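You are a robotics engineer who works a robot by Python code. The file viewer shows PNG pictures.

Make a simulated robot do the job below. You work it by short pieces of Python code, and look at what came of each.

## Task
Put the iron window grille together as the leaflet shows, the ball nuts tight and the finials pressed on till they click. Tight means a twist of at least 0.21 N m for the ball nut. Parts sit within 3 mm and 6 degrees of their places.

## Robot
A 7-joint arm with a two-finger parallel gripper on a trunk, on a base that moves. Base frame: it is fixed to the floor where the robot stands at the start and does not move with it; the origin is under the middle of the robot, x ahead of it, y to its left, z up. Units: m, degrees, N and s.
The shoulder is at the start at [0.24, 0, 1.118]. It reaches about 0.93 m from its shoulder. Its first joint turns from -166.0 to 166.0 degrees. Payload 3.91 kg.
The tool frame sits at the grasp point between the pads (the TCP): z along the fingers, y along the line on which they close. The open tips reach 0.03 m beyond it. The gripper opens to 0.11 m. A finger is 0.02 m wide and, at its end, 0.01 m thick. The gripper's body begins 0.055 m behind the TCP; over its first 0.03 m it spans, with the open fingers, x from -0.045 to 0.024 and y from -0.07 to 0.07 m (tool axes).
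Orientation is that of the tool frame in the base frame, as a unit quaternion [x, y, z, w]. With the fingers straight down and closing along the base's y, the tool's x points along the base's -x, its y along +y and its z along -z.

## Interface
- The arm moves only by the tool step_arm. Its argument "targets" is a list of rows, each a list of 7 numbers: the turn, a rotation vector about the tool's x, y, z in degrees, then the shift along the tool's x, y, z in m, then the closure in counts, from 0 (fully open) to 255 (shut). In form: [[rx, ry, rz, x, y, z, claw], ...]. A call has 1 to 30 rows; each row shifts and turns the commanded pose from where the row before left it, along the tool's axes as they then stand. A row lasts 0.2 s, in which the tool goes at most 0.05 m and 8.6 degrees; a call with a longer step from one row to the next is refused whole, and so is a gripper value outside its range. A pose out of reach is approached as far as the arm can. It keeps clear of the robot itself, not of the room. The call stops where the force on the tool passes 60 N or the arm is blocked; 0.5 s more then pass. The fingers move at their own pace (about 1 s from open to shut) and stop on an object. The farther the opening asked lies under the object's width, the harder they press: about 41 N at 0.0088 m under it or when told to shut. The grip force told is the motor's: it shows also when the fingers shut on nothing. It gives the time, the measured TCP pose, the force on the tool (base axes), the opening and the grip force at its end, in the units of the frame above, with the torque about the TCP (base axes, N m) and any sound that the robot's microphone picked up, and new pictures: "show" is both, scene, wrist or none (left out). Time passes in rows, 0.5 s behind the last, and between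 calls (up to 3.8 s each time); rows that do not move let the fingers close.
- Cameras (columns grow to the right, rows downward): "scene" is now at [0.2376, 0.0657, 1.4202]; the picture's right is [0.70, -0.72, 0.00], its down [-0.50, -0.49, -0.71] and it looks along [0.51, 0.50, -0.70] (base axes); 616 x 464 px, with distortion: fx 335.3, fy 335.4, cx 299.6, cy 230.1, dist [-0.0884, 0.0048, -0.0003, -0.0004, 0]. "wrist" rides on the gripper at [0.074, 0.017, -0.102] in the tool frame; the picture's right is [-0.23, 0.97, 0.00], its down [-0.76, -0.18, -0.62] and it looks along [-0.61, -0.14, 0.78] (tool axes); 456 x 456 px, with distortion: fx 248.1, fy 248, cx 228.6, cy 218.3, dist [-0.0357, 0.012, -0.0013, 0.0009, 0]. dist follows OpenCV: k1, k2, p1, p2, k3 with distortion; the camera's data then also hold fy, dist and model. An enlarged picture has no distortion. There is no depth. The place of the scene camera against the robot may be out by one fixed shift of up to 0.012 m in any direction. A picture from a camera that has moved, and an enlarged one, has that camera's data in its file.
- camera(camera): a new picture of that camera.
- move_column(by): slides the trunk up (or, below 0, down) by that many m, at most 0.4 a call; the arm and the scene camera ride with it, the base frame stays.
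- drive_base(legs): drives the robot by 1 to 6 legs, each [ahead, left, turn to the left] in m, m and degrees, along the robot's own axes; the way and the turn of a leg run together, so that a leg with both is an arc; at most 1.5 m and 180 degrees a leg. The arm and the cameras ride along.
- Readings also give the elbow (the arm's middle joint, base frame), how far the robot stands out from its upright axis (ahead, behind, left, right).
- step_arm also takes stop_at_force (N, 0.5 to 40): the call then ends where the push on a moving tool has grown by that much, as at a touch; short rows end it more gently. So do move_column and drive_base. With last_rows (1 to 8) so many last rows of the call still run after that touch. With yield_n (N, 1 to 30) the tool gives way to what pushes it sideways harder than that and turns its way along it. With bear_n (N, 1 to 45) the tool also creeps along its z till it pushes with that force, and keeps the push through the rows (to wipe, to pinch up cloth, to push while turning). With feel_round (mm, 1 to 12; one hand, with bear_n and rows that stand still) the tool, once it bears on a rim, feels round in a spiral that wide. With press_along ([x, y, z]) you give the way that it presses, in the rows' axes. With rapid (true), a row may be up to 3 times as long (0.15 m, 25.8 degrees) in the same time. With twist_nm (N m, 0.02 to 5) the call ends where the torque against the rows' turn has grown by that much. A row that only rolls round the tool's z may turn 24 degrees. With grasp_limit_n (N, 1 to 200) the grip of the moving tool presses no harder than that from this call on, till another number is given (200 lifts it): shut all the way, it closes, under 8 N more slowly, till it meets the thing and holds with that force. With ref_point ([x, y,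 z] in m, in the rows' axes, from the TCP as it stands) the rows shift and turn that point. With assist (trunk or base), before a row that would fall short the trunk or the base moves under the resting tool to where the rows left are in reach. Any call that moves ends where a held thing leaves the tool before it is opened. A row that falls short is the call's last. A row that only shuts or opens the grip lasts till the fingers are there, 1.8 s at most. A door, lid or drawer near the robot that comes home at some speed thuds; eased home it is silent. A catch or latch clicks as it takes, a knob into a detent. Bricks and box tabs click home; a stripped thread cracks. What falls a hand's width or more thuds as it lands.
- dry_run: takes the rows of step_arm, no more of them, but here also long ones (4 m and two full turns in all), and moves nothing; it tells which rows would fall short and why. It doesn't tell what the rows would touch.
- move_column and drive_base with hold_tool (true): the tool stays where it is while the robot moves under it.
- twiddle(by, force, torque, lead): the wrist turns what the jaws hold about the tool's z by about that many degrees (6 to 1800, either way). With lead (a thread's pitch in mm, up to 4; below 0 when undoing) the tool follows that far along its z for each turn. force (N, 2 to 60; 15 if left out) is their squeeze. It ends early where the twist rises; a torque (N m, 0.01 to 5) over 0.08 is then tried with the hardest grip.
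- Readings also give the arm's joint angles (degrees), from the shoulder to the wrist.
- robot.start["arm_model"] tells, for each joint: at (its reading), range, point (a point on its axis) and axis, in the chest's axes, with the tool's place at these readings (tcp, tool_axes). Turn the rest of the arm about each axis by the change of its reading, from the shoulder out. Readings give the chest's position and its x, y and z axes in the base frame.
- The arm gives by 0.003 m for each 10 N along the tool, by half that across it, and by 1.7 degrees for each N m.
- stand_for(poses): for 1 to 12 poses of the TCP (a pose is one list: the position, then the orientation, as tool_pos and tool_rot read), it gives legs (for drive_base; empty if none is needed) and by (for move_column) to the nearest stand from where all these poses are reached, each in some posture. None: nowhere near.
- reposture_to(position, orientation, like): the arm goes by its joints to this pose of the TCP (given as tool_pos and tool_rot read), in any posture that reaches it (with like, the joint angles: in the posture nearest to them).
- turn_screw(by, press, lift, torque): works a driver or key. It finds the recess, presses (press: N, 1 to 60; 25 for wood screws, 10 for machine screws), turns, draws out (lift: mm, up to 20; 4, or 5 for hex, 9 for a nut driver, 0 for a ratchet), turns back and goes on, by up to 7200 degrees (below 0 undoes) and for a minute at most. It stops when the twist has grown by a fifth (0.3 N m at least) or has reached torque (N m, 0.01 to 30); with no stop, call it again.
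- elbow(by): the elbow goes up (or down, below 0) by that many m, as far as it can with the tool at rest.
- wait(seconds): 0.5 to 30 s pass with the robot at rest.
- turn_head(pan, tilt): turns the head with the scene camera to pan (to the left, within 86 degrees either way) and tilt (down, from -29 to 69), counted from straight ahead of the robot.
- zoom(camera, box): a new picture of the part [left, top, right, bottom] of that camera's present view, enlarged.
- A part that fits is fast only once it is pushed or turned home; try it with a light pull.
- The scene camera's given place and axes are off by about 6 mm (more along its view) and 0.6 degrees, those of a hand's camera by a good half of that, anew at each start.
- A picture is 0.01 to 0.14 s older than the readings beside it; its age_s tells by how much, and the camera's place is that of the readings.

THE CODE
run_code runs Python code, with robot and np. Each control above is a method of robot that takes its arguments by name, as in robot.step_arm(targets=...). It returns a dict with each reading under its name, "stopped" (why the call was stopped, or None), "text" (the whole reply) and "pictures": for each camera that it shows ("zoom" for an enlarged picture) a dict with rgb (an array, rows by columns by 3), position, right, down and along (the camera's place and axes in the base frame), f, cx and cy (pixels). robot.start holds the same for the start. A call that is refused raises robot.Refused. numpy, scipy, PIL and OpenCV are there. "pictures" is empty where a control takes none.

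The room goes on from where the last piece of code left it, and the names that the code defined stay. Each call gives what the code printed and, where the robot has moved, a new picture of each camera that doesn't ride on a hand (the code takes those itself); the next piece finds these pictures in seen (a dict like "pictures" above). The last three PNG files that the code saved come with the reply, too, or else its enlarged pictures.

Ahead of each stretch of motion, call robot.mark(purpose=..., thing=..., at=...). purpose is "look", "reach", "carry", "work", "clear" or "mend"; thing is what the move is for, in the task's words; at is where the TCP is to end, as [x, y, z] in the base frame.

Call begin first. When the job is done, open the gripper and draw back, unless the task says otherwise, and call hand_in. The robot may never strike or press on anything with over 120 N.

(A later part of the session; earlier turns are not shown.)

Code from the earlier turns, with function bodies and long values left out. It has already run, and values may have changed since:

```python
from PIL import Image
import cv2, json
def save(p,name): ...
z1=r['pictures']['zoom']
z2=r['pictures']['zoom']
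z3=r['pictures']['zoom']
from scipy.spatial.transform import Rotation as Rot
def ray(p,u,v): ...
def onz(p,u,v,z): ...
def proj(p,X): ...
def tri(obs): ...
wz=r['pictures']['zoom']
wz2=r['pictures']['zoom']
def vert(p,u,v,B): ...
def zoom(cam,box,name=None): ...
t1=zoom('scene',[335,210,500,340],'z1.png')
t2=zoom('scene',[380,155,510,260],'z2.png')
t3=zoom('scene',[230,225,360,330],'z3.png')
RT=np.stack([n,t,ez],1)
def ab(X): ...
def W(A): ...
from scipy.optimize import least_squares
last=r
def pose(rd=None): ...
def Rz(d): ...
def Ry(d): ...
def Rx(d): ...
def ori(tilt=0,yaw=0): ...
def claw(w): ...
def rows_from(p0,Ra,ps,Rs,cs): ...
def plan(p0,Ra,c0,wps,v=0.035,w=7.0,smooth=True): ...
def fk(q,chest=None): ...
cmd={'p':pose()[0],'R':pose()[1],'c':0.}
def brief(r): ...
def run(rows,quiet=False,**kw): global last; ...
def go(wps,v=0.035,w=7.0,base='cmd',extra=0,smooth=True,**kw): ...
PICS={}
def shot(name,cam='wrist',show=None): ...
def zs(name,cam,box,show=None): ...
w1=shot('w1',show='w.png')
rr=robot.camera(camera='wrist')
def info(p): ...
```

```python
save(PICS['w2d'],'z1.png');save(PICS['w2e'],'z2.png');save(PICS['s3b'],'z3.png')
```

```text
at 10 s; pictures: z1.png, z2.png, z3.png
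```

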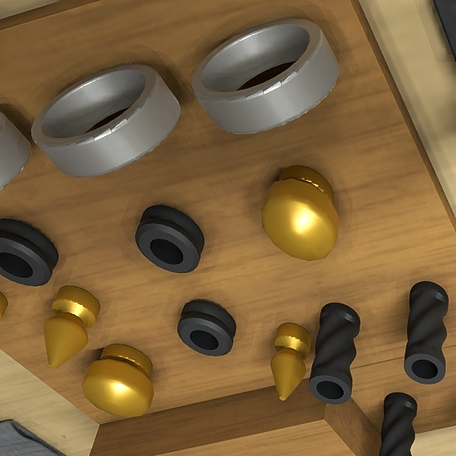

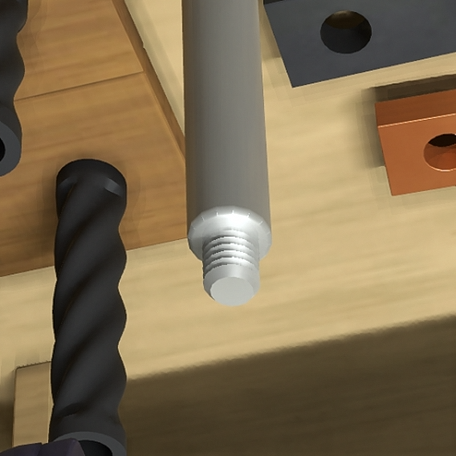

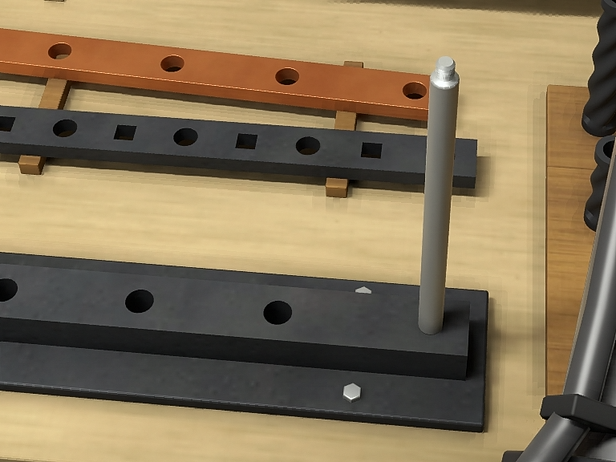

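```python
for k,p,cam in [('z2',z2,'scene'),('z3',z3,'scene'),('wz',wz,'wrist'),('wz2',wz2,'wrist'),('t1',t1,'scene'),('t2',t2,'scene'),('t3',t3,'scene'),('z1',z1,'scene')]:
    p['cam']=cam;PICS[k]=p
OBS={
'w1a':dict(screwL=(107,45),h1=(35,140),pL=(280.5,410),r1=(217,285),sq1=(145,298),r2=(79,309.5),sq2=(18,320),c2=(128,377.5),c3=(12,392.5)),
'w1b':dict(screwR=(70,141),h3=(166,198.5),h2=(305.5,170),sq4=(194,363.5),r4=(254,353),sq3=(313,342.5),r3=(372,331.5),sq2=(432.5,321),c5=(192.5,423),c4=(314,407),c3=(427,392)),
's3a':dict(pL=(112.5,58),screwL=(279,390.5),h1=(364.5,328),h2=(498.5,339),r1=(298,160),sq1=(365,164),r2=(425,168.5),sq2=(484,173),r3=(543.5,177),c1=(302,79.5),c2=(420,92.5),c3=(531,105)),
's3b':dict(pR=(445.5,62),screwR=(351.5,391),h3=(277.5,312.5),h2=(139,301),sq4=(371,150),r4=(307.5,145.5),sq3=(246,141.5),r3=(185.5,137),sq2=(124.5,132.5),r2=(65,128),c5=(414,90.5),c4=(287,76.5),c3=(172.5,63.5),c2=(60,50.5)),
'w2a':dict(h3=(270.5,47.5),r5=(164,297.5),sq4=(228,283.5),r4=(287,270.5),sq3=(346,257),r3=(405,244),c5=(209,350),c4=(321,332),c3=(426.5,315)),
'w2e':dict(pR=(231.5,291),r5=(346,31.5)),
'w2b':dict(r3=(39,296),sq2=(113.5,279),r2=(188,262.5),sq1=(266,245),r1=(357,224.5),c3=(65,381),c2=(194.5,359),c1=(338.5,335.5)),
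'w2c':dict(short1=(266.5,166),short2=(127.5,196.5),long2=(216.5,400.5),long1=(344,375),fin1=(57,211)),
'w2d':dict(col1=(166,252),col2=(204,340),short1=(424.5,369),short2=(330,389.5),fin1=(286.5,400),fin2=(53,367)),
'z2':dict(long1=(244,41),long2=(308,61),short1=(204,134),short2=(268,156),col1=(289,272),col2=(340,238),col3=(379,317),fin1=(309,173),fin2=(408,256),fin3=(461,290),tc=(77,305)),
't1':dict(long1=(113,32),long2=(197,38),short1=(108,159),short2=(195,164),col1=(271,296),col2=(294,235),col3=(397,321),fin1=(243,170),fin2=(410,243),fin3=(489,267),tc=(52,416)),
'wz':dict(short1=(377,236),short2=(317,259),col1=(228,195),col2=(233,239),col3=(150,219),fin1=(286,271),fin2=(165,274),fin3=(117,280),tc=(329,42)),
'z3':dict(pR=(425,91),screwR=(385,369),screwL=(119,266),h1=(186,236),h2=(268,267),h3=(354,299),r1=(214,127),sq1=(256,142),r2=(295,154),sq2=(332,167),r3=(374,180),sq3=(413,193),sq4=(498,221),r5=(547,238),c1=(248,79),c2=(323,106),c3=(394,132),c4=(469,160),c5=(556,191)),
'wz2':dict(pR=(142,411),screwR=(90,201),screwL=(384,68),h1=(343,137),sq4=(142,325),sq1=(394,229)),
't3':dict(pR=(428,43),screwR=(331,387),h3=(252,305),sq4=(350,135),sq3=(220,126),r3=(156,121),r4=(284,130.5),c5=(397,73),c4=(262,58),c3=(142,45)),
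}
CAL={'wrist':np.zeros(6),'scene':np.zeros(6),'shift':np.zeros(3)};PT={};DP={}
def vkey(p): return (p['cam'],)+tuple(np.round(p['position'],4))+tuple(np.round(p['along'],4))
def cam_pose(p,cal=None,dp=None):
    cal=cal or CAL
    C=RT.T@np.array([p['right'],p['down'],p['along']]).T;o=ab(p['position']);c=cal[p['cam']].copy()
    if dp is not None: c=c+dp
    o=o+C@c[:3];C=C@Rot.from_rotvec(c[3:]).as_matrix()
    if p['cam']=='scene': o=o+cal['shift']
    return o,C
def cc(p,use_dp=True):
    """picture with calibrated camera, table frame"""
    if isinstance(p,str): p=PICS[p]
    o,C=cam_pose(p,dp=DP.get(vkey(p)) if use_dp else None);q=dict(p);q.update(position=o,right=C[:,0],down=C[:,1],along=C[:,2]);return q
def BA(verbose=True,sig=1.0,ps=0.0003,rs=0.04):
    names=sorted({k for o in OBS.values() for k in o});names=[k for k in names if len({vkey(PICS[i]) for i in OBS if k in OBS[i]})>=2]
    keys=sorted({vkey(PICS[i]) for i in OBS})
    for k in names:
        if k not in PT: PT[k]=tri([(cc(i),*OBS[i][k]) for i in OBS if k in OBS[i]])[0]
    x0=np.concatenate([CAL['wrist'],CAL['scene'],CAL['shift']]+[DP.get(k,np.zeros(6)) for k in keys]+[PT[k] for k in names])
    nk=len(keys);idx={k:i for i,k in enumerate(names)}
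    pri=np.concatenate([[.003]*3,[np.radians(.35)]*3,[.005,.005,.008],[np.radians(.6)]*3,[.006]*3]+[[ps]*3+[np.radians(rs)]*3]*nk)
    lab=[(i,k) for i in OBS for k in OBS[i] if k in idx]
    def f(x):
        cal={'wrist':x[:6],'scene':x[6:12],'shift':x[12:15]};dp=x[15:15+6*nk].reshape(-1,6);X=x[15+6*nk:].reshape(-1,3);res=[]
        for i in OBS:
            ks=[k for k in OBS[i] if k in idx]
            if not ks: continue
            p=PICS[i];o,C=cam_pose(p,cal,dp[keys.index(vkey(p))]);q=dict(p);q.update(position=o,right=C[:,0],down=C[:,1],along=C[:,2])
            res.append(((proj(q,X[[idx[k] for k in ks]]).reshape(-1,2)-np.array([OBS[i][k] for k in ks]))/sig).ravel())
        return np.concatenate(res+[x[:15+6*nk]/pri])
    s=least_squares(f,x0,x_scale=0.001,loss='soft_l1',f_scale=2.0);x=s.x
    CAL.update(wrist=x[:6],scene=x[6:12],shift=x[12:15])
    for j,k in enumerate(keys): DP[k]=x[15+6*j:21+6*j]
    for k in names: PT[k]=x[15+6*nk:].reshape(-1,3)[idx[k]]
    sd=np.sqrt(np.diag(np.linalg.inv(s.jac.T@s.jac)));res=f(x)[:2*len(lab)].reshape(-1,2)
    print('rms px',np.sqrt((res**2).mean()).round(2),'worst',[(lab[j],res[j].round(1).tolist()) for j in np.argsort(-np.abs(res).max(1))[:5]])
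    print('wrist',(x[:3]*1000).round(1),np.degrees(x[3:6]).round(2),'sd',(sd[:3]*1000).round(1),np.degrees(sd[3:6]).round(2))
    print('scene',(x[6:9]*1000).round(1),np.degrees(x[9:12]).round(2),(x[12:15]*1000).round(1))
    if verbose:
        for k in (names if verbose is True else verbose): print(k,PT[k].round(4),(sd[15+6*nk:].reshape(-1,3)[idx[k]]*1000).round(1))
BA()
```

```text
rms px 0.6 worst [(('wz', 'tc'), [0.8, 4.4]), (('w2d', 'fin1'), [-3.3, -0.3]), (('wz', 'col1'), [0.4, 2.7]), (('z2', 'short1'), [-0.5, 2.2]), (('wz', 'col2'), [0.1, 2.2])]
wrist [-0.   0.6  4.7] [0.   0.07 0.11] sd [2.2 1.9 1.7] [0.14 0.12 0.1 ]
scene [-0.5  0.4  4.6] [0.73 0.04 0.76] [-2.7 -1.6 -2.2]
c1 [0.9273 0.6416 0.8254] [3.1 2.9 3.1]
c2 [0.9215 0.5661 0.825 ] [2.4 2.4 2.4]
c3 [0.9153 0.4966 0.8253] [2.4 2.4 2.3]
c4 [0.9096 0.4273 0.8251] [2.5 2.4 2.3]
c5 [0.903  0.3516 0.8252] [2.6 2.4 2.3]
col1 [0.7531 0.147  0.8342] [2.5 2.5 2.5]
col2 [0.8015 0.1253 0.8334] [2.6 2.5 2.5]
col3 [0.7413 0.0758 0.8329] [2.8 2.5 2.8]
fin1 [0.8251 0.1609 0.8664] [2.5 2.5 2.4]
fin2 [0.7746 0.07   0.8655] [2.5 2.5 2.4]
fin3 [0.7604 0.0288 0.8653] [2.8 2.6 2.7]
h1 [0.7402 0.5519 0.8354] [2.1 2.3 2.3]
h2 [0.7384 0.4822 0.8352] [2.1 2.3 2.3]
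h3 [0.7365 0.4125 0.8355] [2.2 2.3 2.3]
long1 [0.8938 0.2441 0.9148] [2.6 2.5 2.3]
long2 [0.8913 0.1904 0.9156] [2.6 2.5 2.3]
pL [0.742  0.6274 1.0183] [2.  2.4 2.3]
pR [0.7357 0.3362 1.0175] [2.  2.3 2.1]
r1 [0.8618 0.6251 0.825 ] [2.2 2.4 2.4]
r2 [0.8599 0.549  0.8251] [2.3 2.4 2.4]
r3 [0.8588 0.4794 0.8243] [2.4 2.4 2.4]
r4 [0.8564 0.4096 0.8251] [2.6 2.4 2.5]
r5 [0.8546 0.334  0.8244] [2.5 2.4 2.5]
screwL [0.7123 0.5927 0.8159] [2.1 2.3 2.4]
screwR [0.7072 0.3733 0.8152] [2.3 2.3 2.3]
short1 [0.8224 0.2459 0.8727] [2.5 2.4 2.4]
short2 [0.821  0.1925 0.8728] [2.5 2.4 2.4]
sq1 [0.862  0.5855 0.8238] [2.2 2.4 2.4]
sq2 [0.8586 0.5143 0.8254] [2.3 2.4 2.3]
sq3 [0.8575 0.4446 0.8247] [2.4 2.4 2.3]
sq4 [0.8555 0.3737 0.825 ] [2.5 2.4 2.3]
tc [0.6752 0.2791 0.8136] [2.5 2.3 2.9]
at 10 s; pictures: none, as the robot has not moved
```

```python
def draw(p,pts,name=None,lines=None,col=(255,0,0),scale=2,crop=None,img=None):
    im=cv2.resize(p['rgb'],None,fx=scale,fy=scale,interpolation=cv2.INTER_CUBIC) if img is None else img
    f=lambda u:tuple(np.round(((np.array(u)+.5)*scale-.5)*8).astype(int).tolist())
    for X in pts:
        u=proj(p,X)
        if np.all(np.abs(u)<5000): cv2.circle(im,f(u),16,col,-1,cv2.LINE_AA,3)
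    for L in (lines or []):
        U=proj(p,np.array(L))
        for a_,b_ in zip(U[:-1],U[1:]):
            if np.abs(np.r_[a_,b_]).max()<5000: cv2.line(im,f(a_),f(b_),col,1,cv2.LINE_AA,3)
    if name: Image.fromarray(im if crop is None else im[crop[1]*scale:crop[3]*scale,crop[0]*scale:crop[2]*scale]).save(name)
    return im
def gam(p,g=0.6):
    q=dict(p);q['rgb']=(255*(p['rgb']/255.)**g).astype(np.uint8);return q
def circ(c,r,N=40,ax=(0,1)):
    a=np.linspace(0,2*np.pi,N+1);X=np.tile(np.array(c,float),(N+1,1));X[:,ax[0]]+=r*np.cos(a);X[:,ax[1]]+=r*np.sin(a);return X
fa=zs('f2a','wrist',[105,170,205,270]);fb=zs('f2b','wrist',[262,140,362,240])
p,R=pose();o=last['opening']/2
for nm,s_,out in [('f2a',-1,'z1.png'),('f2b',1,'z2.png')]:
    L=[[p+R@np.array([x,s_*o,z]) for x,z in [(.01,-.03),(.01,.03),(-.01,.03),(-.01,-.03)]],[p+R@np.array([x,s_*o,0]) for x in (-.01,.01)],[p+R@np.array([0.01,s_*(o+y),0.03]) for y in (0,.01)]]
    draw(gam(cc(nm)),[],out,L)
```

```text
at 10 s; pictures: z1.png, z2.png
```

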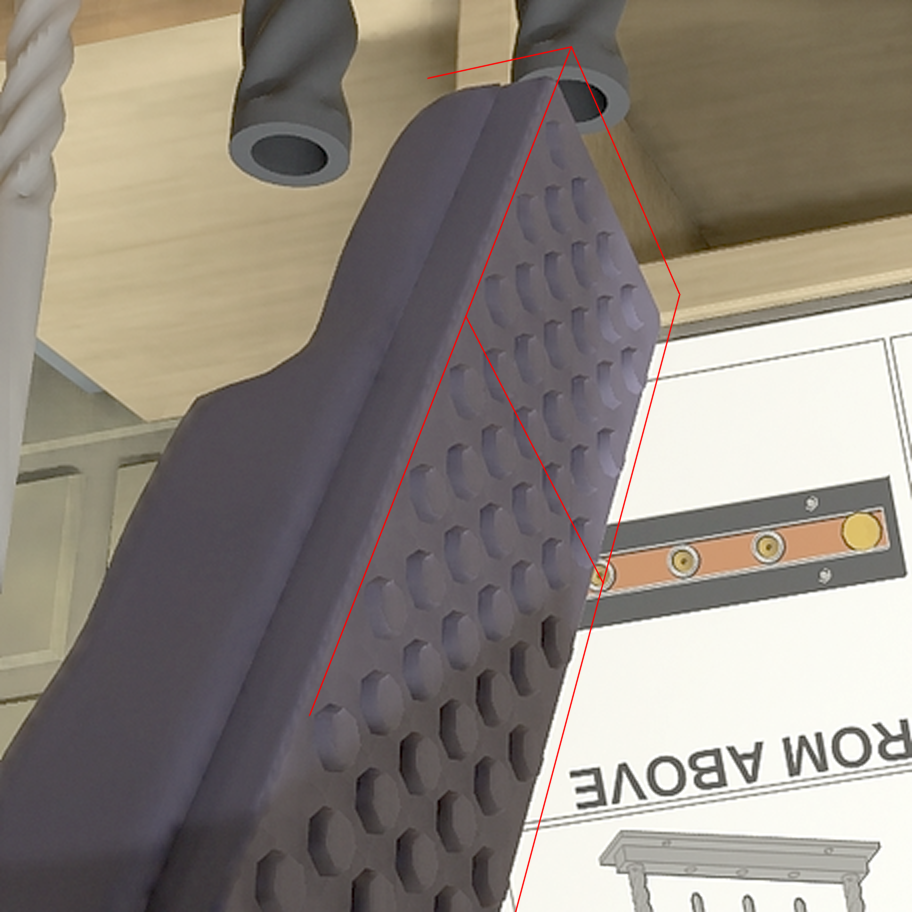

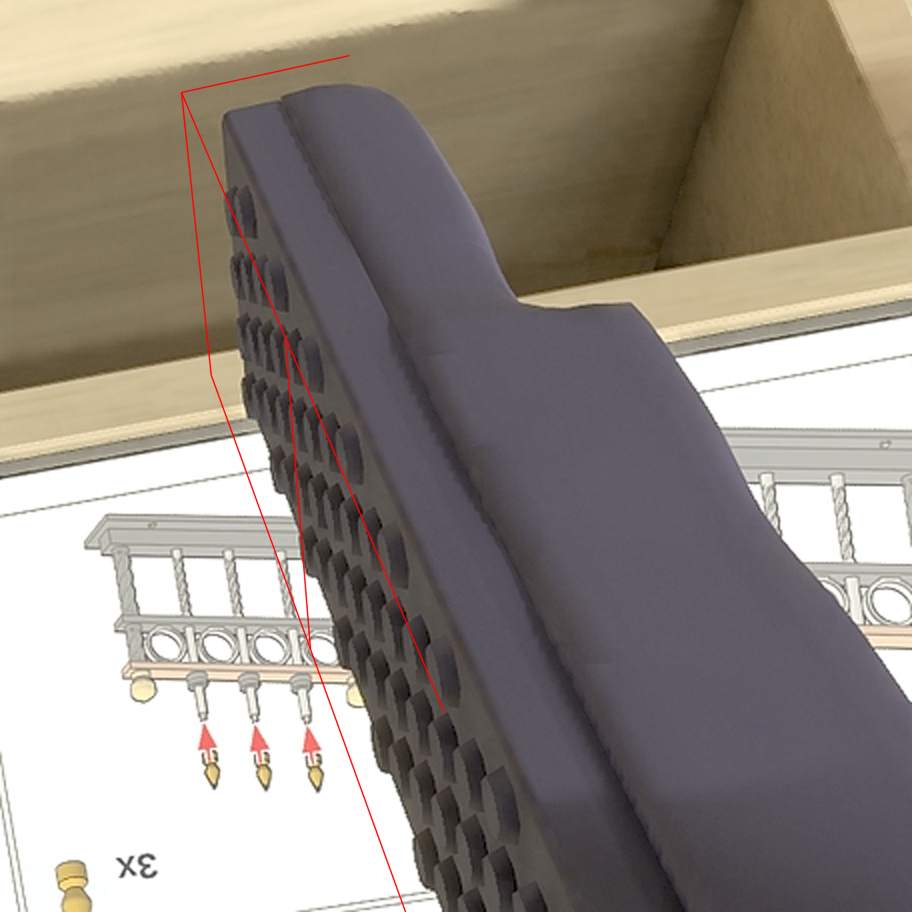

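```python
h=zs('h2','scene',[215,120,385,270])
p,R=pose()
def box(x0,x1,y0,y1,z0,z1):
    c=lambda x,y,z:p+R@np.array([x,y,z])
    return [[c(x0,y0,z),c(x1,y0,z),c(x1,y1,z),c(x0,y1,z),c(x0,y0,z)] for z in(z0,z1)]+[[c(x,y,z0),c(x,y,z1)] for x in(x0,x1) for y in(y0,y1)]
draw(gam(cc('h2')),[p,p+R@np.array([.074,.017,-.102])],'z1.png',box(-.045,.024,-.07,.07,-.055,-.085)+box(.054,.094,-.003,.037,-.082,-.122))
```

```text
at 10 s; pictures: z1.png
```

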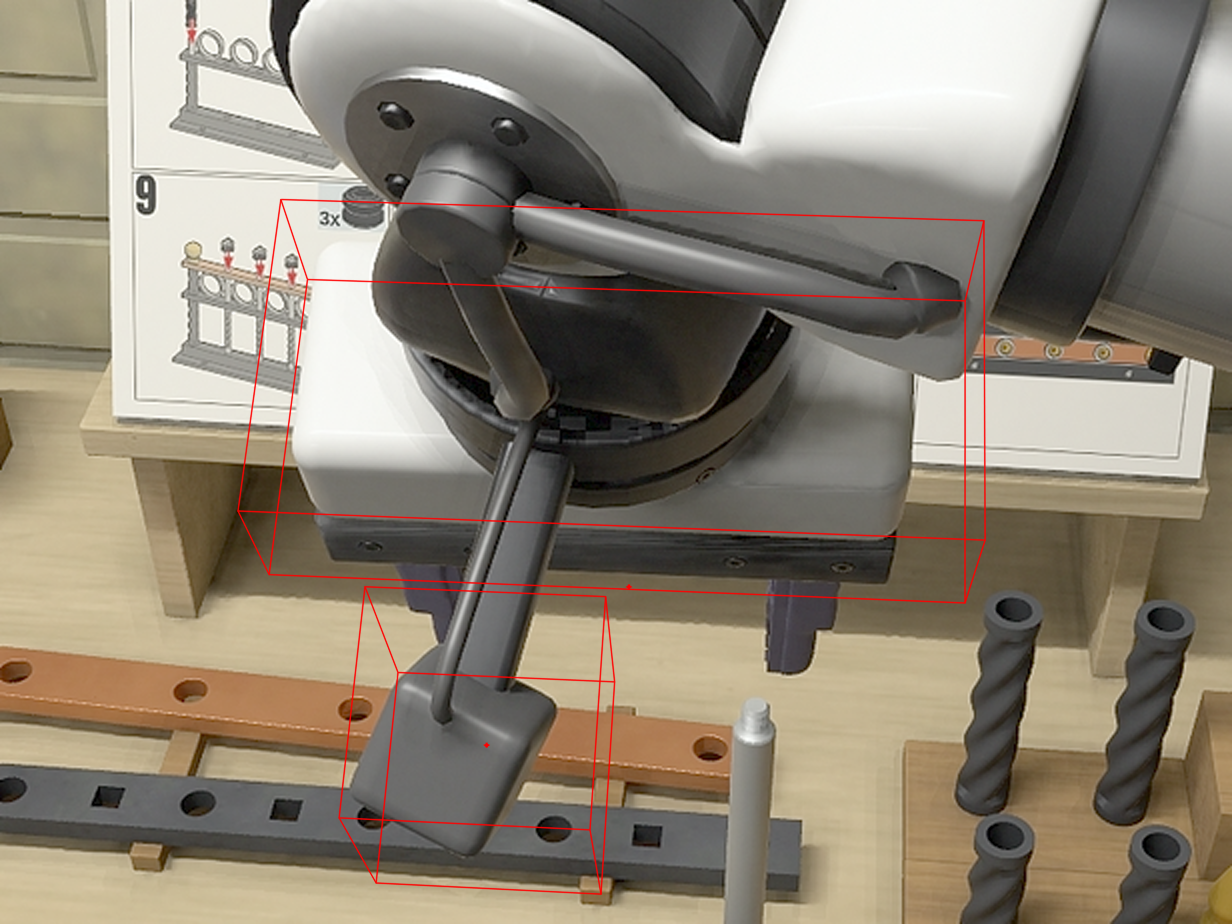

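```python
def gom(wps,**kw): return go(wps,base='meas',**kw)
Z45=ori(45)[:,2]
GP=np.array([PT['long1'][0],PT['long1'][1],0.890])   # grip point on the sleeve's axis
r=gom([([0.77,0.255,1.04],ori(38),150),(GP-0.062*Z45,ori(45),claw(0.036))])
w3=shot('w3',show='w.png')
```

```text
t 12.6 p [0.8506 0.2448 0.9344] cmd-p mm [-0.6 -0.7 -0.6] deg [0.25 0.2  0.04] F [ 0.7 -0.3 -0.4] M [-0.02  0.03 -0.02] open 0.0355 grip 0.0 stop None
   q [75.1, 77.4, -89.8, 123.8, -135.4, 67.7, -127.0] elbow [4.38e-01 1.00e-03 1.04e+00] chest z 1.119
    ["joints allow a turn about the tool's z of: [350.0, -90.0]"]
at 13 s; pictures: scene, w.png
```

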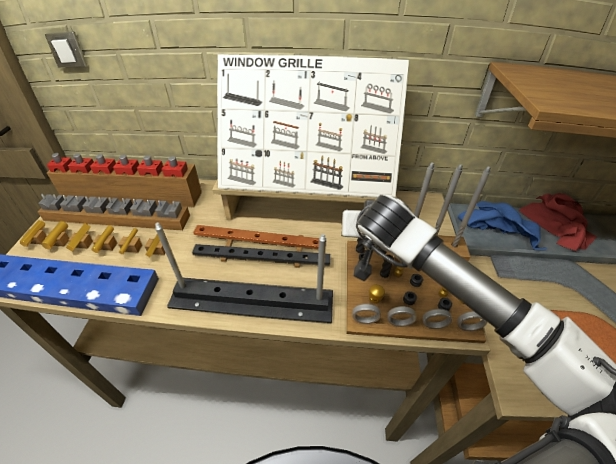

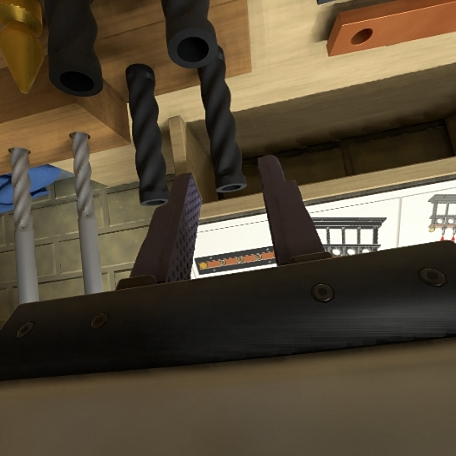

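```python
def show(name,out,pts=(),lines=None,g=0.6,scale=2,crop=None):
    draw(gam(cc(name),g),pts,out,lines,scale=scale,crop=crop)
zs('w3a','wrist',[130,110,290,230]);zs('w3b','wrist',[0,0,230,130]);zs('w3c','wrist',[310,0,410,80])
zs('s5a','scene',[150,215,340,335])
show('w3a','z1.png',[PT['long1'],PT['long2']]);show('w3b','z2.png',[PT['short1'],PT['short2'],PT['fin1']]);show('w3c','z3.png',[PT['c5']],scale=1)
```

```text
at 13 s; pictures: z1.png, z2.png, z3.png
```

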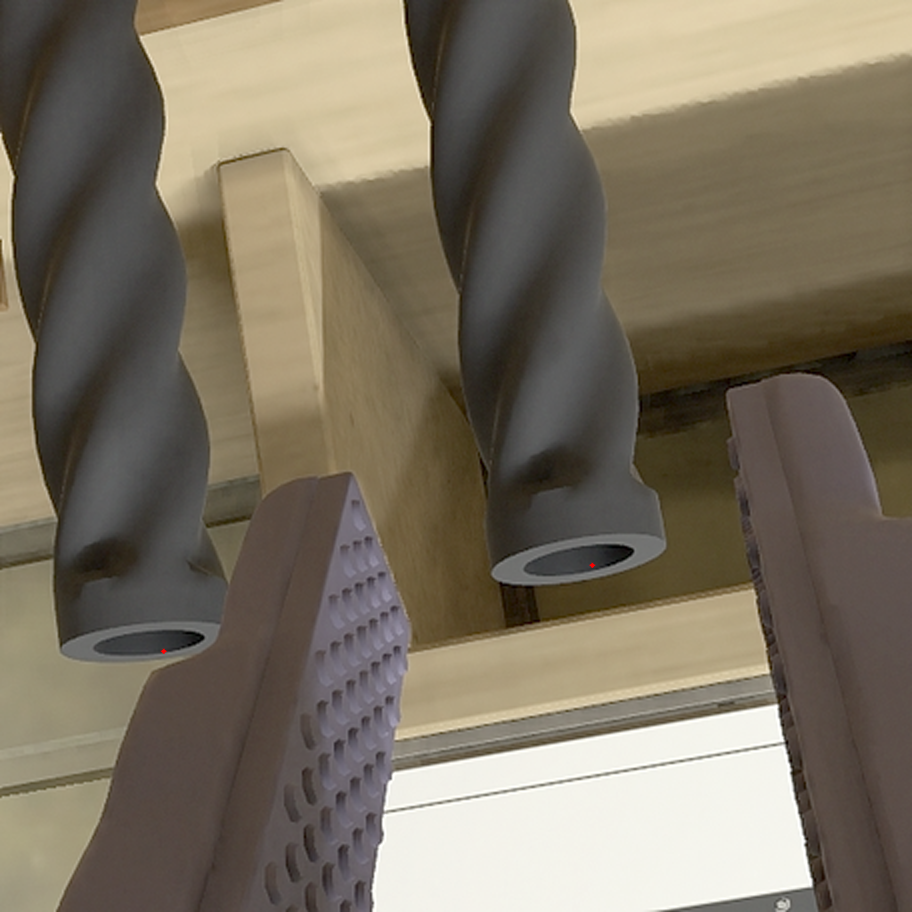

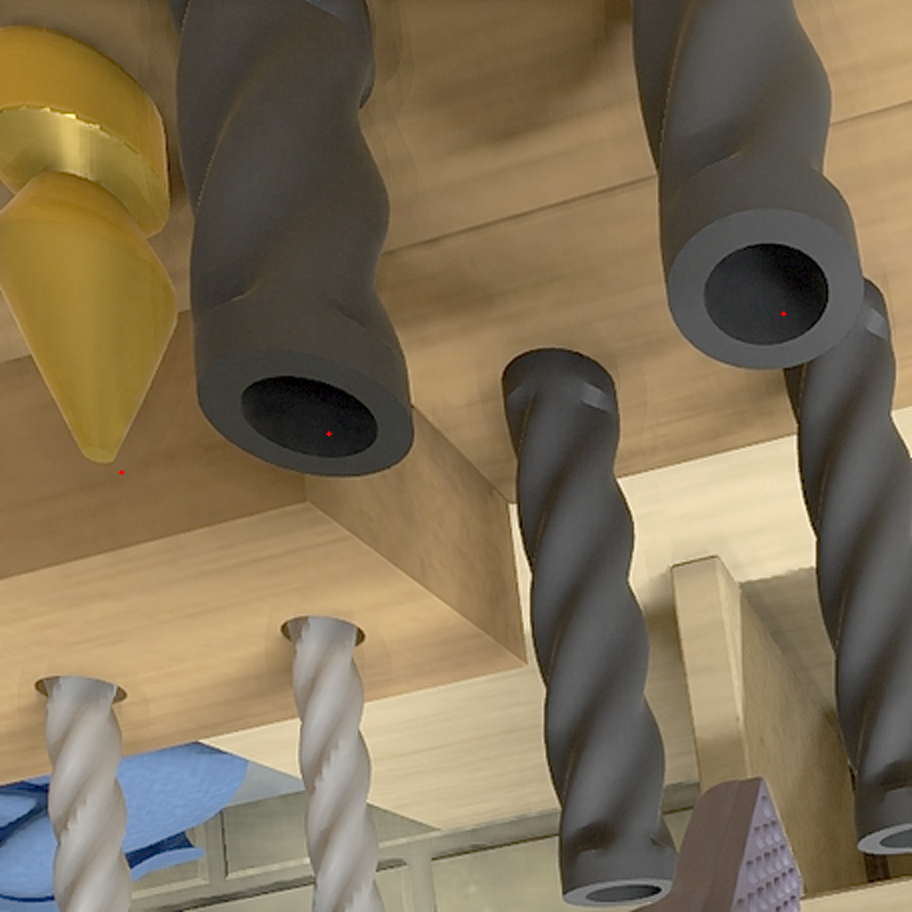

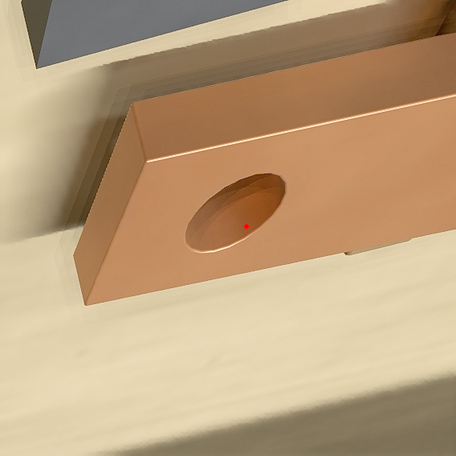

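```python
h2=lambda u,v:((u-.5)/2,(v-.5)/2)
OBS['w3a']=dict(long1=h2(579,559),long2=h2(148,641.5))
OBS['w3b']=dict(short1=h2(766.5,297),short2=h2(311,418.5),fin1=h2(100,459))
OBS['w3c']=dict(c5=(236,213))
OBS['f2a']=dict(long1=h2(570,101),long2=h2(289,155))
del OBS['w2c']['long1']; del OBS['wz']['tc']
for k in ('z2','t1'): OBS[k].pop('tc')
FOBS=[('w3a',-1,1,h2(351,473)),('w3a',-1,-1,h2(409,622)),('w3a',1,1,h2(729,392)),('f2a',-1,1,h2(553,78)),('f2a',-1,-1,h2(660,318)),('f2b',1,1,h2(225,113))]
CAL['fin']=np.array([.0095,.001,.029])
def BA(verbose=True,sig=1.0,ps=0.0003,rs=0.04):
    names=sorted({k for o in OBS.values() for k in o});names=[k for k in names if len({vkey(PICS[i]) for i in OBS if k in OBS[i]})>=2]
    keys=sorted({vkey(PICS[i]) for i in OBS})
    for k in names:
        if k not in PT: PT[k]=tri([(cc(i),*OBS[i][k]) for i in OBS if k in OBS[i]])[0]
    x0=np.concatenate([CAL['wrist'],CAL['scene'],CAL['shift']]+[DP.get(k,np.zeros(6)) for k in keys]+[PT[k] for k in names]+[CAL['fin']])
    nk=len(keys);idx={k:i for i,k in enumerate(names)}
    pri=np.concatenate([[.003]*3,[np.radians(.35)]*3,[.005,.005,.008],[np.radians(.6)]*3,[.006]*3]+[[ps]*3+[np.radians(rs)]*3]*nk)
    lab=[(i,k) for i in OBS for k in OBS[i] if k in idx]+[o[:3] for o in FOBS]
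    def mk(p,cal,dp):
        o,C=cam_pose(p,cal,dp);q=dict(p);q.update(position=o,right=C[:,0],down=C[:,1],along=C[:,2]);return q
    FP=[pose(PICS[o[0]]['rd']) for o in FOBS]
    def f(x):
        cal={'wrist':x[:6],'scene':x[6:12],'shift':x[12:15]};dp=x[15:15+6*nk].reshape(-1,6);X=x[15+6*nk:-3].reshape(-1,3);res=[];fw,fd,fz=x[-3:]
        for i in OBS:
            ks=[k for k in OBS[i] if k in idx]
            if not ks: continue
            p=PICS[i];q=mk(p,cal,dp[keys.index(vkey(p))])
            res.append(((proj(q,X[[idx[k] for k in ks]]).reshape(-1,2)-np.array([OBS[i][k] for k in ks]))/sig).ravel())
        for (i,sy,sx,uv),(p_,R_) in zip(FOBS,FP):
            res.append((proj(mk(PICS[i],cal,None),p_+R_@np.array([sx*fw,sy*(PICS[i]['rd']['opening']/2+fd),fz]))-uv)/2.5)
        return np.concatenate(res+[x[:15+6*nk]/pri,(x[-3:]-[.0095,.001,.029])/[.001,.001,.0015]])
    s=least_squares(f,x0,x_scale=0.001,loss='soft_l1',f_scale=2.0);x=s.x
    CAL.update(wrist=x[:6],scene=x[6:12],shift=x[12:15],fin=x[-3:])
    for j,k in enumerate(keys): DP[k]=x[15+6*j:21+6*j]
    for k in names: PT[k]=x[15+6*nk:-3].reshape(-1,3)[idx[k]]
    sd=np.sqrt(np.diag(np.linalg.inv(s.jac.T@s.jac)));res=f(x)[:2*len(lab)].reshape(-1,2)
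    print('rms px',np.sqrt((res**2).mean()).round(2),'worst',[(lab[j],res[j].round(1).tolist()) for j in np.argsort(-np.abs(res).max(1))[:5]])
    print('wrist',(x[:3]*1000).round(1),np.degrees(x[3:6]).round(2),'sd',(sd[:3]*1000).round(1),np.degrees(sd[3:6]).round(2),'fin',(x[-3:]*1000).round(1))
    print('scene',(x[6:9]*1000).round(1),np.degrees(x[9:12]).round(2),(x[12:15]*1000).round(1),'max dp',np.abs(x[15:15+6*nk].reshape(-1,6)[:,:3]).max().round(5))
    if verbose:
        for k in (names if verbose is True else verbose): print(k,PT[k].round(4),(sd[15+6*nk:-3].reshape(-1,3)[idx[k]]*1000).round(1))
BA()
```

```text
rms px 0.56 worst [(('w2d', 'fin1'), [-3.6, -0.4]), (('wz', 'col1'), [0.5, 2.9]), (('wz', 'col2'), [0.1, 2.4]), (('z2', 'short1'), [-0.2, 2.3]), (('w3a', 1, 1), [2.0, -0.2])]
wrist [-0.1 -0.2  5.9] [ 0.07 -0.03  0.14] sd [0.3 0.9 1.3] [0.11 0.07 0.08] fin [ 9.5  1.5 29.2]
scene [-1.1  0.4  5.2] [0.63 0.09 0.83] [-2.6 -2.6 -2.5] max dp 0.00028
c1 [0.9286 0.6411 0.8222] [2.7 1.8 2.5]
c2 [0.9224 0.5653 0.8221] [1.8 0.7 1.5]
c3 [0.916  0.4957 0.8225] [1.7 0.6 1.4]
c4 [0.9101 0.4263 0.8223] [1.8 0.6 1.5]
c5 [0.9038 0.3503 0.8221] [1.6 0.5 1.1]
col1 [0.7528 0.1459 0.8321] [1.7 0.8 1.5]
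col2 [0.8012 0.1241 0.8312] [1.8 0.8 1.5]
col3 [0.7408 0.0746 0.8308] [1.9 0.9 1.9]
fin1 [0.8246 0.1596 0.8643] [1.6 0.7 1.2]
fin2 [0.7741 0.0687 0.8635] [1.7 0.8 1.4]
fin3 [0.7598 0.0276 0.8633] [1.9 0.9 1.8]
h1 [0.7407 0.5513 0.8328] [1.5 0.6 1.5]
h2 [0.7387 0.4815 0.8327] [1.5 0.6 1.5]
h3 [0.7367 0.4117 0.8331] [1.5 0.5 1.4]
long1 [0.8932 0.2427 0.9133] [1.5 0.5 0.9]
long2 [0.8912 0.189  0.9134] [1.5 0.6 0.9]
pL [0.7431 0.6271 1.0158] [1.6 0.6 1.5]
pR [0.7364 0.3354 1.0152] [1.3 0.4 1.2]
r1 [0.8627 0.6245 0.8221] [1.7 0.8 1.6]
r2 [0.8606 0.5483 0.8223] [1.7 0.7 1.5]
r3 [0.8593 0.4785 0.8216] [1.7 0.6 1.5]
r4 [0.8567 0.4086 0.8224] [1.9 0.6 1.7]
r5 [0.8548 0.3329 0.8218] [1.8 0.5 1.6]
screwL [0.7128 0.5922 0.8132] [1.5 0.7 1.6]
screwR [0.7072 0.3724 0.8128] [1.5 0.6 1.5]
short1 [0.8226 0.2447 0.8702] [1.7 0.5 1.3]
short2 [0.821  0.1913 0.8704] [1.6 0.7 1.2]
sq1 [0.8628 0.5849 0.8209] [1.7 0.7 1.5]
sq2 [0.8592 0.5135 0.8226] [1.6 0.6 1.4]
sq3 [0.858  0.4437 0.822 ] [1.7 0.6 1.4]
sq4 [0.8558 0.3726 0.8224] [1.7 0.5 1.4]
at 13 s; pictures: none, as the robot has not moved
```

```python
def grip(c=255,**kw):
    r=run([[0,0,0,0,0,0,float(c)]],**kw);cmd['c']=float(c);brief(r);return r
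GP=np.array([*PT['long1'][:2],0.890])
r=gom([(GP-0.012*Z45,ori(45),claw(0.036))],v=0.025)
r=grip(255)
pg,Rg=pose()
w=shot('w4',show='w.png')
zs('w4a','wrist',[160,0,290,260]);show('w4a','z1.png',[PT['long1']],[circ([*PT['long1'][:2],z],.0105) for z in (0.8115,0.9133)])
```

```text
t 13.4 p [0.8847 0.2443 0.8965] cmd-p mm [-0.  -1.5  2. ] deg [ 0.22 -0.42  0.18] F [-0.1  0.1  0. ] M [0.03 0.02 0.  ] open 0.0355 grip 0.1 stop None
   q [71.2, 75.4, -92.8, 116.2, -138.2, 63.7, -128.0] elbow [0.461 0.014 1.028] chest z 1.119
    ["joints allow a turn about the tool's z of: [350.0, -100.0]"]
t 14.3 p [0.8848 0.2441 0.8965] cmd-p mm [-0.2 -1.4  2. ] deg [-0.18 -0.36  0.26] F [ 0.6 -0.3  0.1] M [-0.02 -0.03  0.  ] open 0.0202 grip 41.0 stop None
   q [71.3, 75.3, -92.7, 116.1, -137.8, 63.4, -128.1] elbow [0.46  0.017 1.027] chest z 1.1189
    ['mean force: [-0.24, -0.16, 0.0]', "joints allow a turn about the tool's z of: [350.0, -100.0]"]
at 14 s; pictures: scene, w.png, z1.png
```

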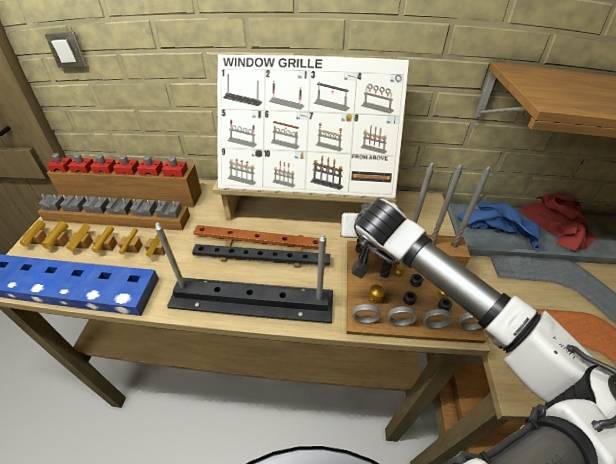

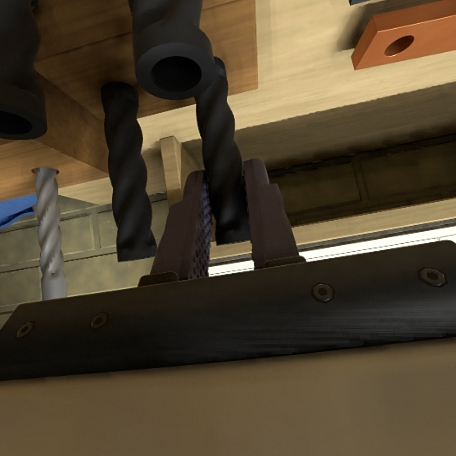

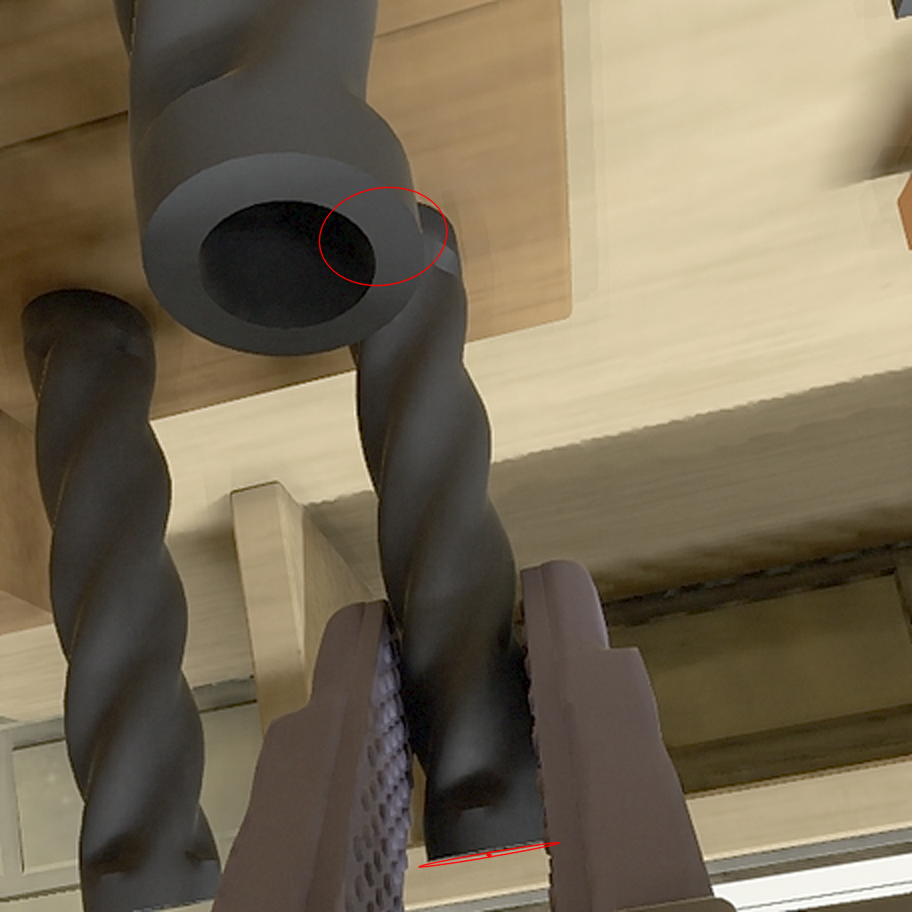

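```python
held=Rg.T@(np.array([PT['long1'][0],pg[1],0.8125])-pg)   # sleeve's foot, tool frame
print(held)
R45=ori(45)
tg=PT['pR']+[0,0,0.008]-R45@held
robot.mark(purpose='carry',thing='long sleeve',at=W(tg-[0,0,0.19]).tolist())
r=gom([(pg+[0,0,0.08],R45,255),([0.82,0.275,1.09],R45,255),(tg+[0.015,-0.012,0.012],R45,255),(tg,R45,255)],extra=1)
w=shot('w5',show='w.png')
def hp(x,rd=None):
    p,R=pose(rd);return p+R@np.array(x)
zs('w5a','wrist',[150,10,260,120]);show('w5a','z1.png',[PT['pR'],hp(held)],[circ(hp(held),.0105)])
u=proj(cc(shot('s6','scene')),PT['pR']);zs('s6a','scene',[u[0]-52,u[1]-50,u[0]+52,u[1]+28]);show('s6a','z2.png',[PT['pR'],hp(held)],[circ(hp(held),.0105)],scale=1)
```

```text
[ 0.05311355 -0.00022899  0.06560456]
t 16.9 p [0.7257 0.3337 1.1092] cmd-p mm [ 1.8  1.9 -2.1] deg [ 0.17 -0.05  0.14] F [-0.4  0.  -1.5] M [-0.05 -0.02 -0.01] open 0.0202 grip 40.5 stop None
   q [71.3, 95.0, -63.3, 142.8, -108.5, 88.2, -108.6] elbow [0.456 0.005 1.169] chest z 1.119
    ["joints allow a turn about the tool's z of: [290.0, -60.0]"]
at 17 s; pictures: scene, w.png, z1.png, z2.png
```

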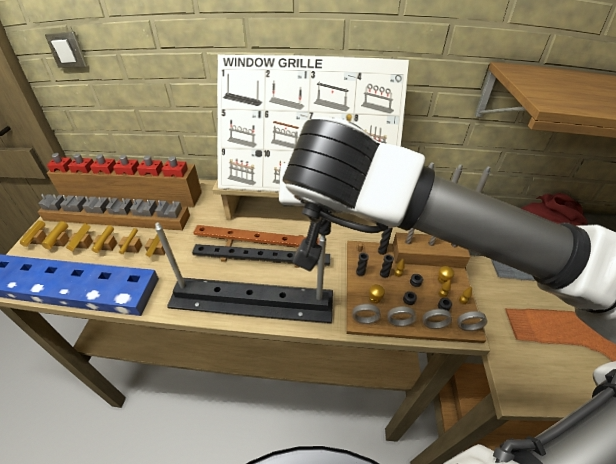

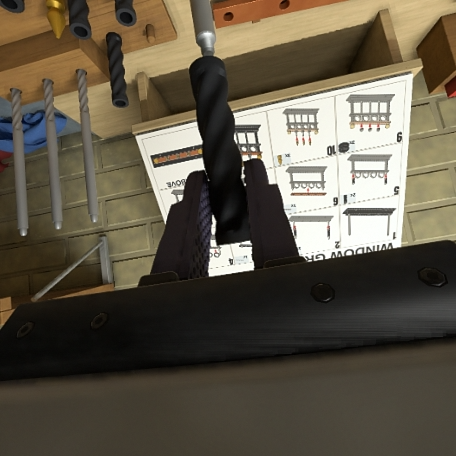

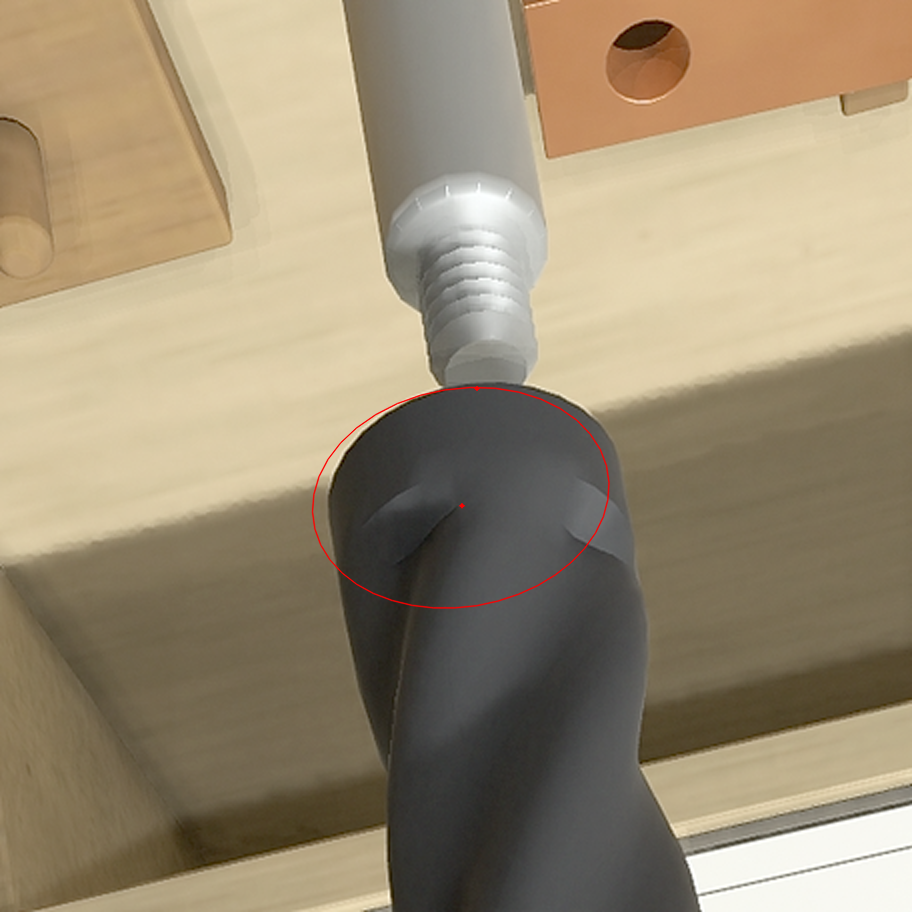

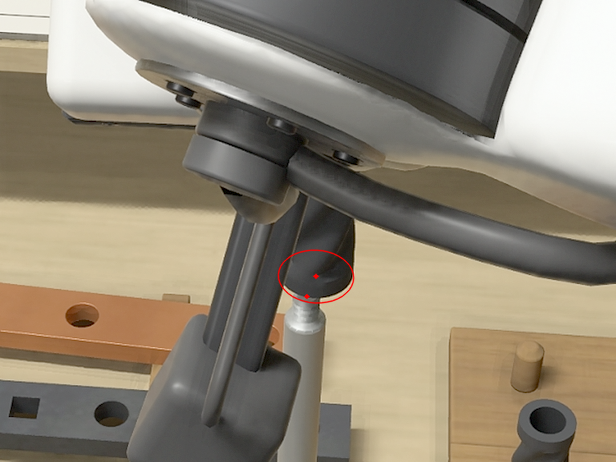

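```python
OBS['w5a']=dict(pR=h2(485,375),c5=h2(648,61))
BA(['pR','pL','long2'])
c=cc('w5a');p,R=pose()
# sleeve's foot from its outline
pts=[(329,490),(345,447),(385,411),(430,390),(480,383),(530,385),(575,405),(605,437)]
def fit_circle(c,pts,z,r=None,x0=None):
    X=np.array([onz(c,*h2(*u),z) for u in pts])[:,:2]
    f=lambda x:np.linalg.norm(X-x[:2],axis=1)-(r if r else x[2])
    s=least_squares(f,np.r_[X.mean(0) if x0 is None else x0[:2],0.01][:2 if r else 3]);return s.x,np.abs(s.fun).max()
F=hp(held);print(F)
for dz in(-.001,0,.001): print(fit_circle(c,pts,F[2]+dz,x0=F),fit_circle(c,pts,F[2]+dz,r=.0103,x0=F))
zs('w5b','wrist',[0,60,140,250]);show('w5b','z1.png',[PT['long2']])
```

```text
rms px 0.56 worst [(('w2d', 'fin1'), [-3.7, -0.4]), (('wz', 'col1'), [0.5, 2.9]), (('wz', 'col2'), [0.2, 2.4]), (('z2', 'short1'), [-0.2, 2.3]), (('w3a', 1, 1), [1.9, -0.1])]
wrist [-0.1 -0.7  7. ] [-0.01  0.01  0.07] sd [0.3 0.8 0.9] [0.09 0.07 0.08] fin [ 9.5  1.3 29.5]
scene [-0.9  1.2  4.8] [0.68 0.1  0.74] [-1.4 -2.2 -3.2] max dp 0.00038
pR [0.7371 0.3355 1.0144] [1.1 0.4 1. ]
pL [0.7435 0.6272 1.0149] [1.5 0.6 1.3]
long2 [0.8923 0.1891 0.9129] [1.3 0.6 0.8]
[0.73449339 0.33316927 1.02524767]
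(array([0.73605794, 0.33338528, 0.01025516]), np.float64(0.0001252651700797934)) (array([0.73611355, 0.33337894]), np.float64(0.00011509193037748285))
(array([0.73481106, 0.33355595, 0.01015537]), np.float64(0.00012404664034637754)) (array([0.73499049, 0.33353551]), np.float64(0.00012251853288991477))
(array([0.7335642 , 0.33372663, 0.01005558]), np.float64(0.00012282775082229566)) (array([0.7338675 , 0.33369209]), np.float64(0.00018059140191555717))
at 17 s; pictures: z1.png
```

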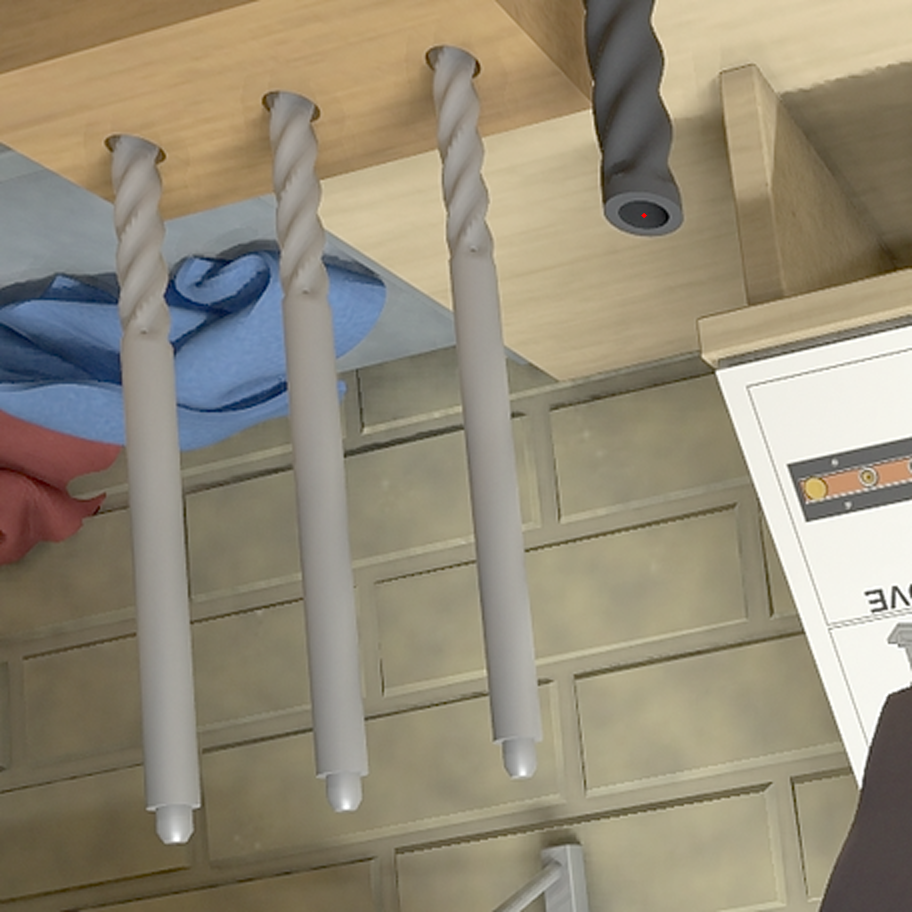

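```python
p,R=pose();held=R.T@(np.array([0.7355,0.3335,1.0247])-p)
def to_held(X,Rt,c=255): return (np.array(X)-Rt@held,Rt,c)
def herr(X): 
    e=(np.array(X)-hp(held))*1000;print('   held at',hp(held).round(4),'err mm',e.round(1));return e
PR=PT['pR'].copy()
r=gom([to_held(PR+[0,0,0.004],R45),to_held(PR+[0,0,-0.003],R45)],v=0.006,stop_at_force=8);e=herr(PR)
```

```text
t 17.9 p [0.7273 0.3356 1.0943] cmd-p mm [ 0.  -0.2  1.6] deg [ 0.2  -0.01 -0.23] F [-0.9 -0.4 -1.1] M [ 0.03 -0.03  0.02] open 0.0202 grip 41.0 stop None
   q [71.4, 94.1, -65.8, 143.5, -110.9, 87.2, -108.4] elbow [0.458 0.005 1.159] chest z 1.119
    ["joints allow a turn about the tool's z of: [290.0, -70.0]"]
   held at [0.7371 0.3354 1.0098] err mm [0.  0.1 4.6]
at 18 s; pictures: scene
```

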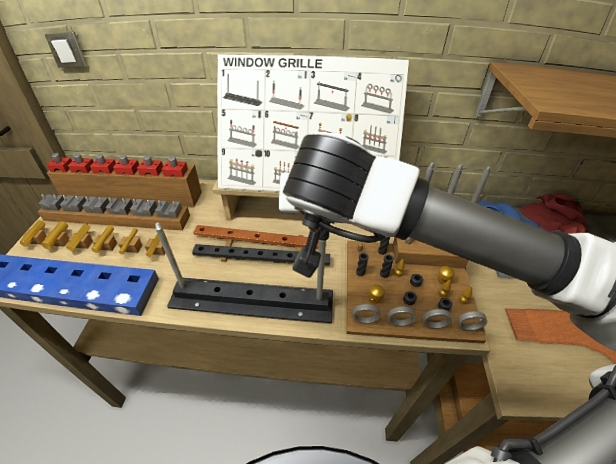

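```python
def dry(wps,v=0.035,w=7.0):
    p0,Ra=pose();ps,Q,cs=plan(p0,Ra,cmd['c'],wps,v,w);rows=rows_from(p0,Ra,ps,Q,cs)
    print(len(rows),robot.dry_run(targets=rows[:30])['text'])
ZB=0.8320
dry([to_held([*PR[:2],ZB],R45)],v=0.015)
for yaw in (15,-15):
    dry([to_held([*PR[:2],z],ori(45,yaw*k)) for z,k in [(0.99,0),(0.95,.5),(0.91,1),(ZB,1)]],v=0.015)
for q4 in (143.5,147):
    q=list(last['joint angles']);q[3]=q4;J=fk(q)[2];print(np.linalg.norm(J[5]-J[1]),J[5],J[1])
```

```text
12 would fall short: row 6, 7 (row 6: joint 4 at its end (1 is at the shoulder); short by 0.018 m and 0.0 degrees; another posture of the arm reaches the last pose; with assist the robot looks for a place from which the rows are in reach)
12 every row is in reach
12 every row is in reach
0.29239988111551757 [0.58170495 0.33511962 1.23907386] [0.31510639 0.33345733 1.11899   ]
0.2720536523642269 [0.5627615  0.34328789 1.23116619] [0.31510639 0.33345733 1.11899   ]
at 18 s; pictures: scene
```

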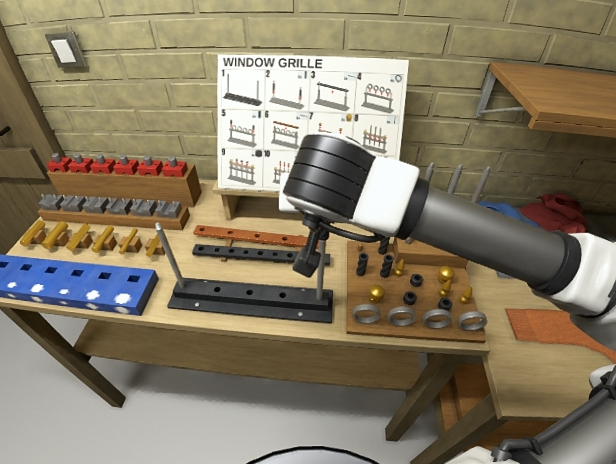

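```python
r=gom([to_held([*PR[:2],0.99],ori(44.7,-3))],v=0.006,stop_at_force=8);e=herr(PR)
if not r['stopped']:
    r=gom([to_held([*PR[:2],z],ori(44.7,y)) for z,y in [(0.95,-14),(0.91,-22),(0.845,-22)]],v=0.014);e=herr(PR)
```

```text
t 19.1 p [0.7273 0.3365 1.0901] cmd-p mm [  0.5  -0.6 -15.6] deg [-0.22  0.28 -1.9 ] F [-1.4  0.2  1.6] M [0.03 0.07 0.02] open 0.0202 grip 41.1 stop stopped in row 3: the force on the tool changed by as much as was asked; the commanded pose now lies on the row's line, as far along as the tool got
   q [71.2, 94.2, -66.7, 143.8, -111.8, 87.6, -106.4] elbow [0.462 0.006 1.161] chest z 1.119
    ["joints allow a turn about the tool's z of: [290.0, -70.0]", "stopped in row 3: the force on the tool changed by as much as was asked; the commanded pose now lies on the row's line, as far along as the tool got"]
   held at [0.7371 0.3368 1.0056] err mm [ 0.  -1.3  8.8]
at 19 s; pictures: scene
```

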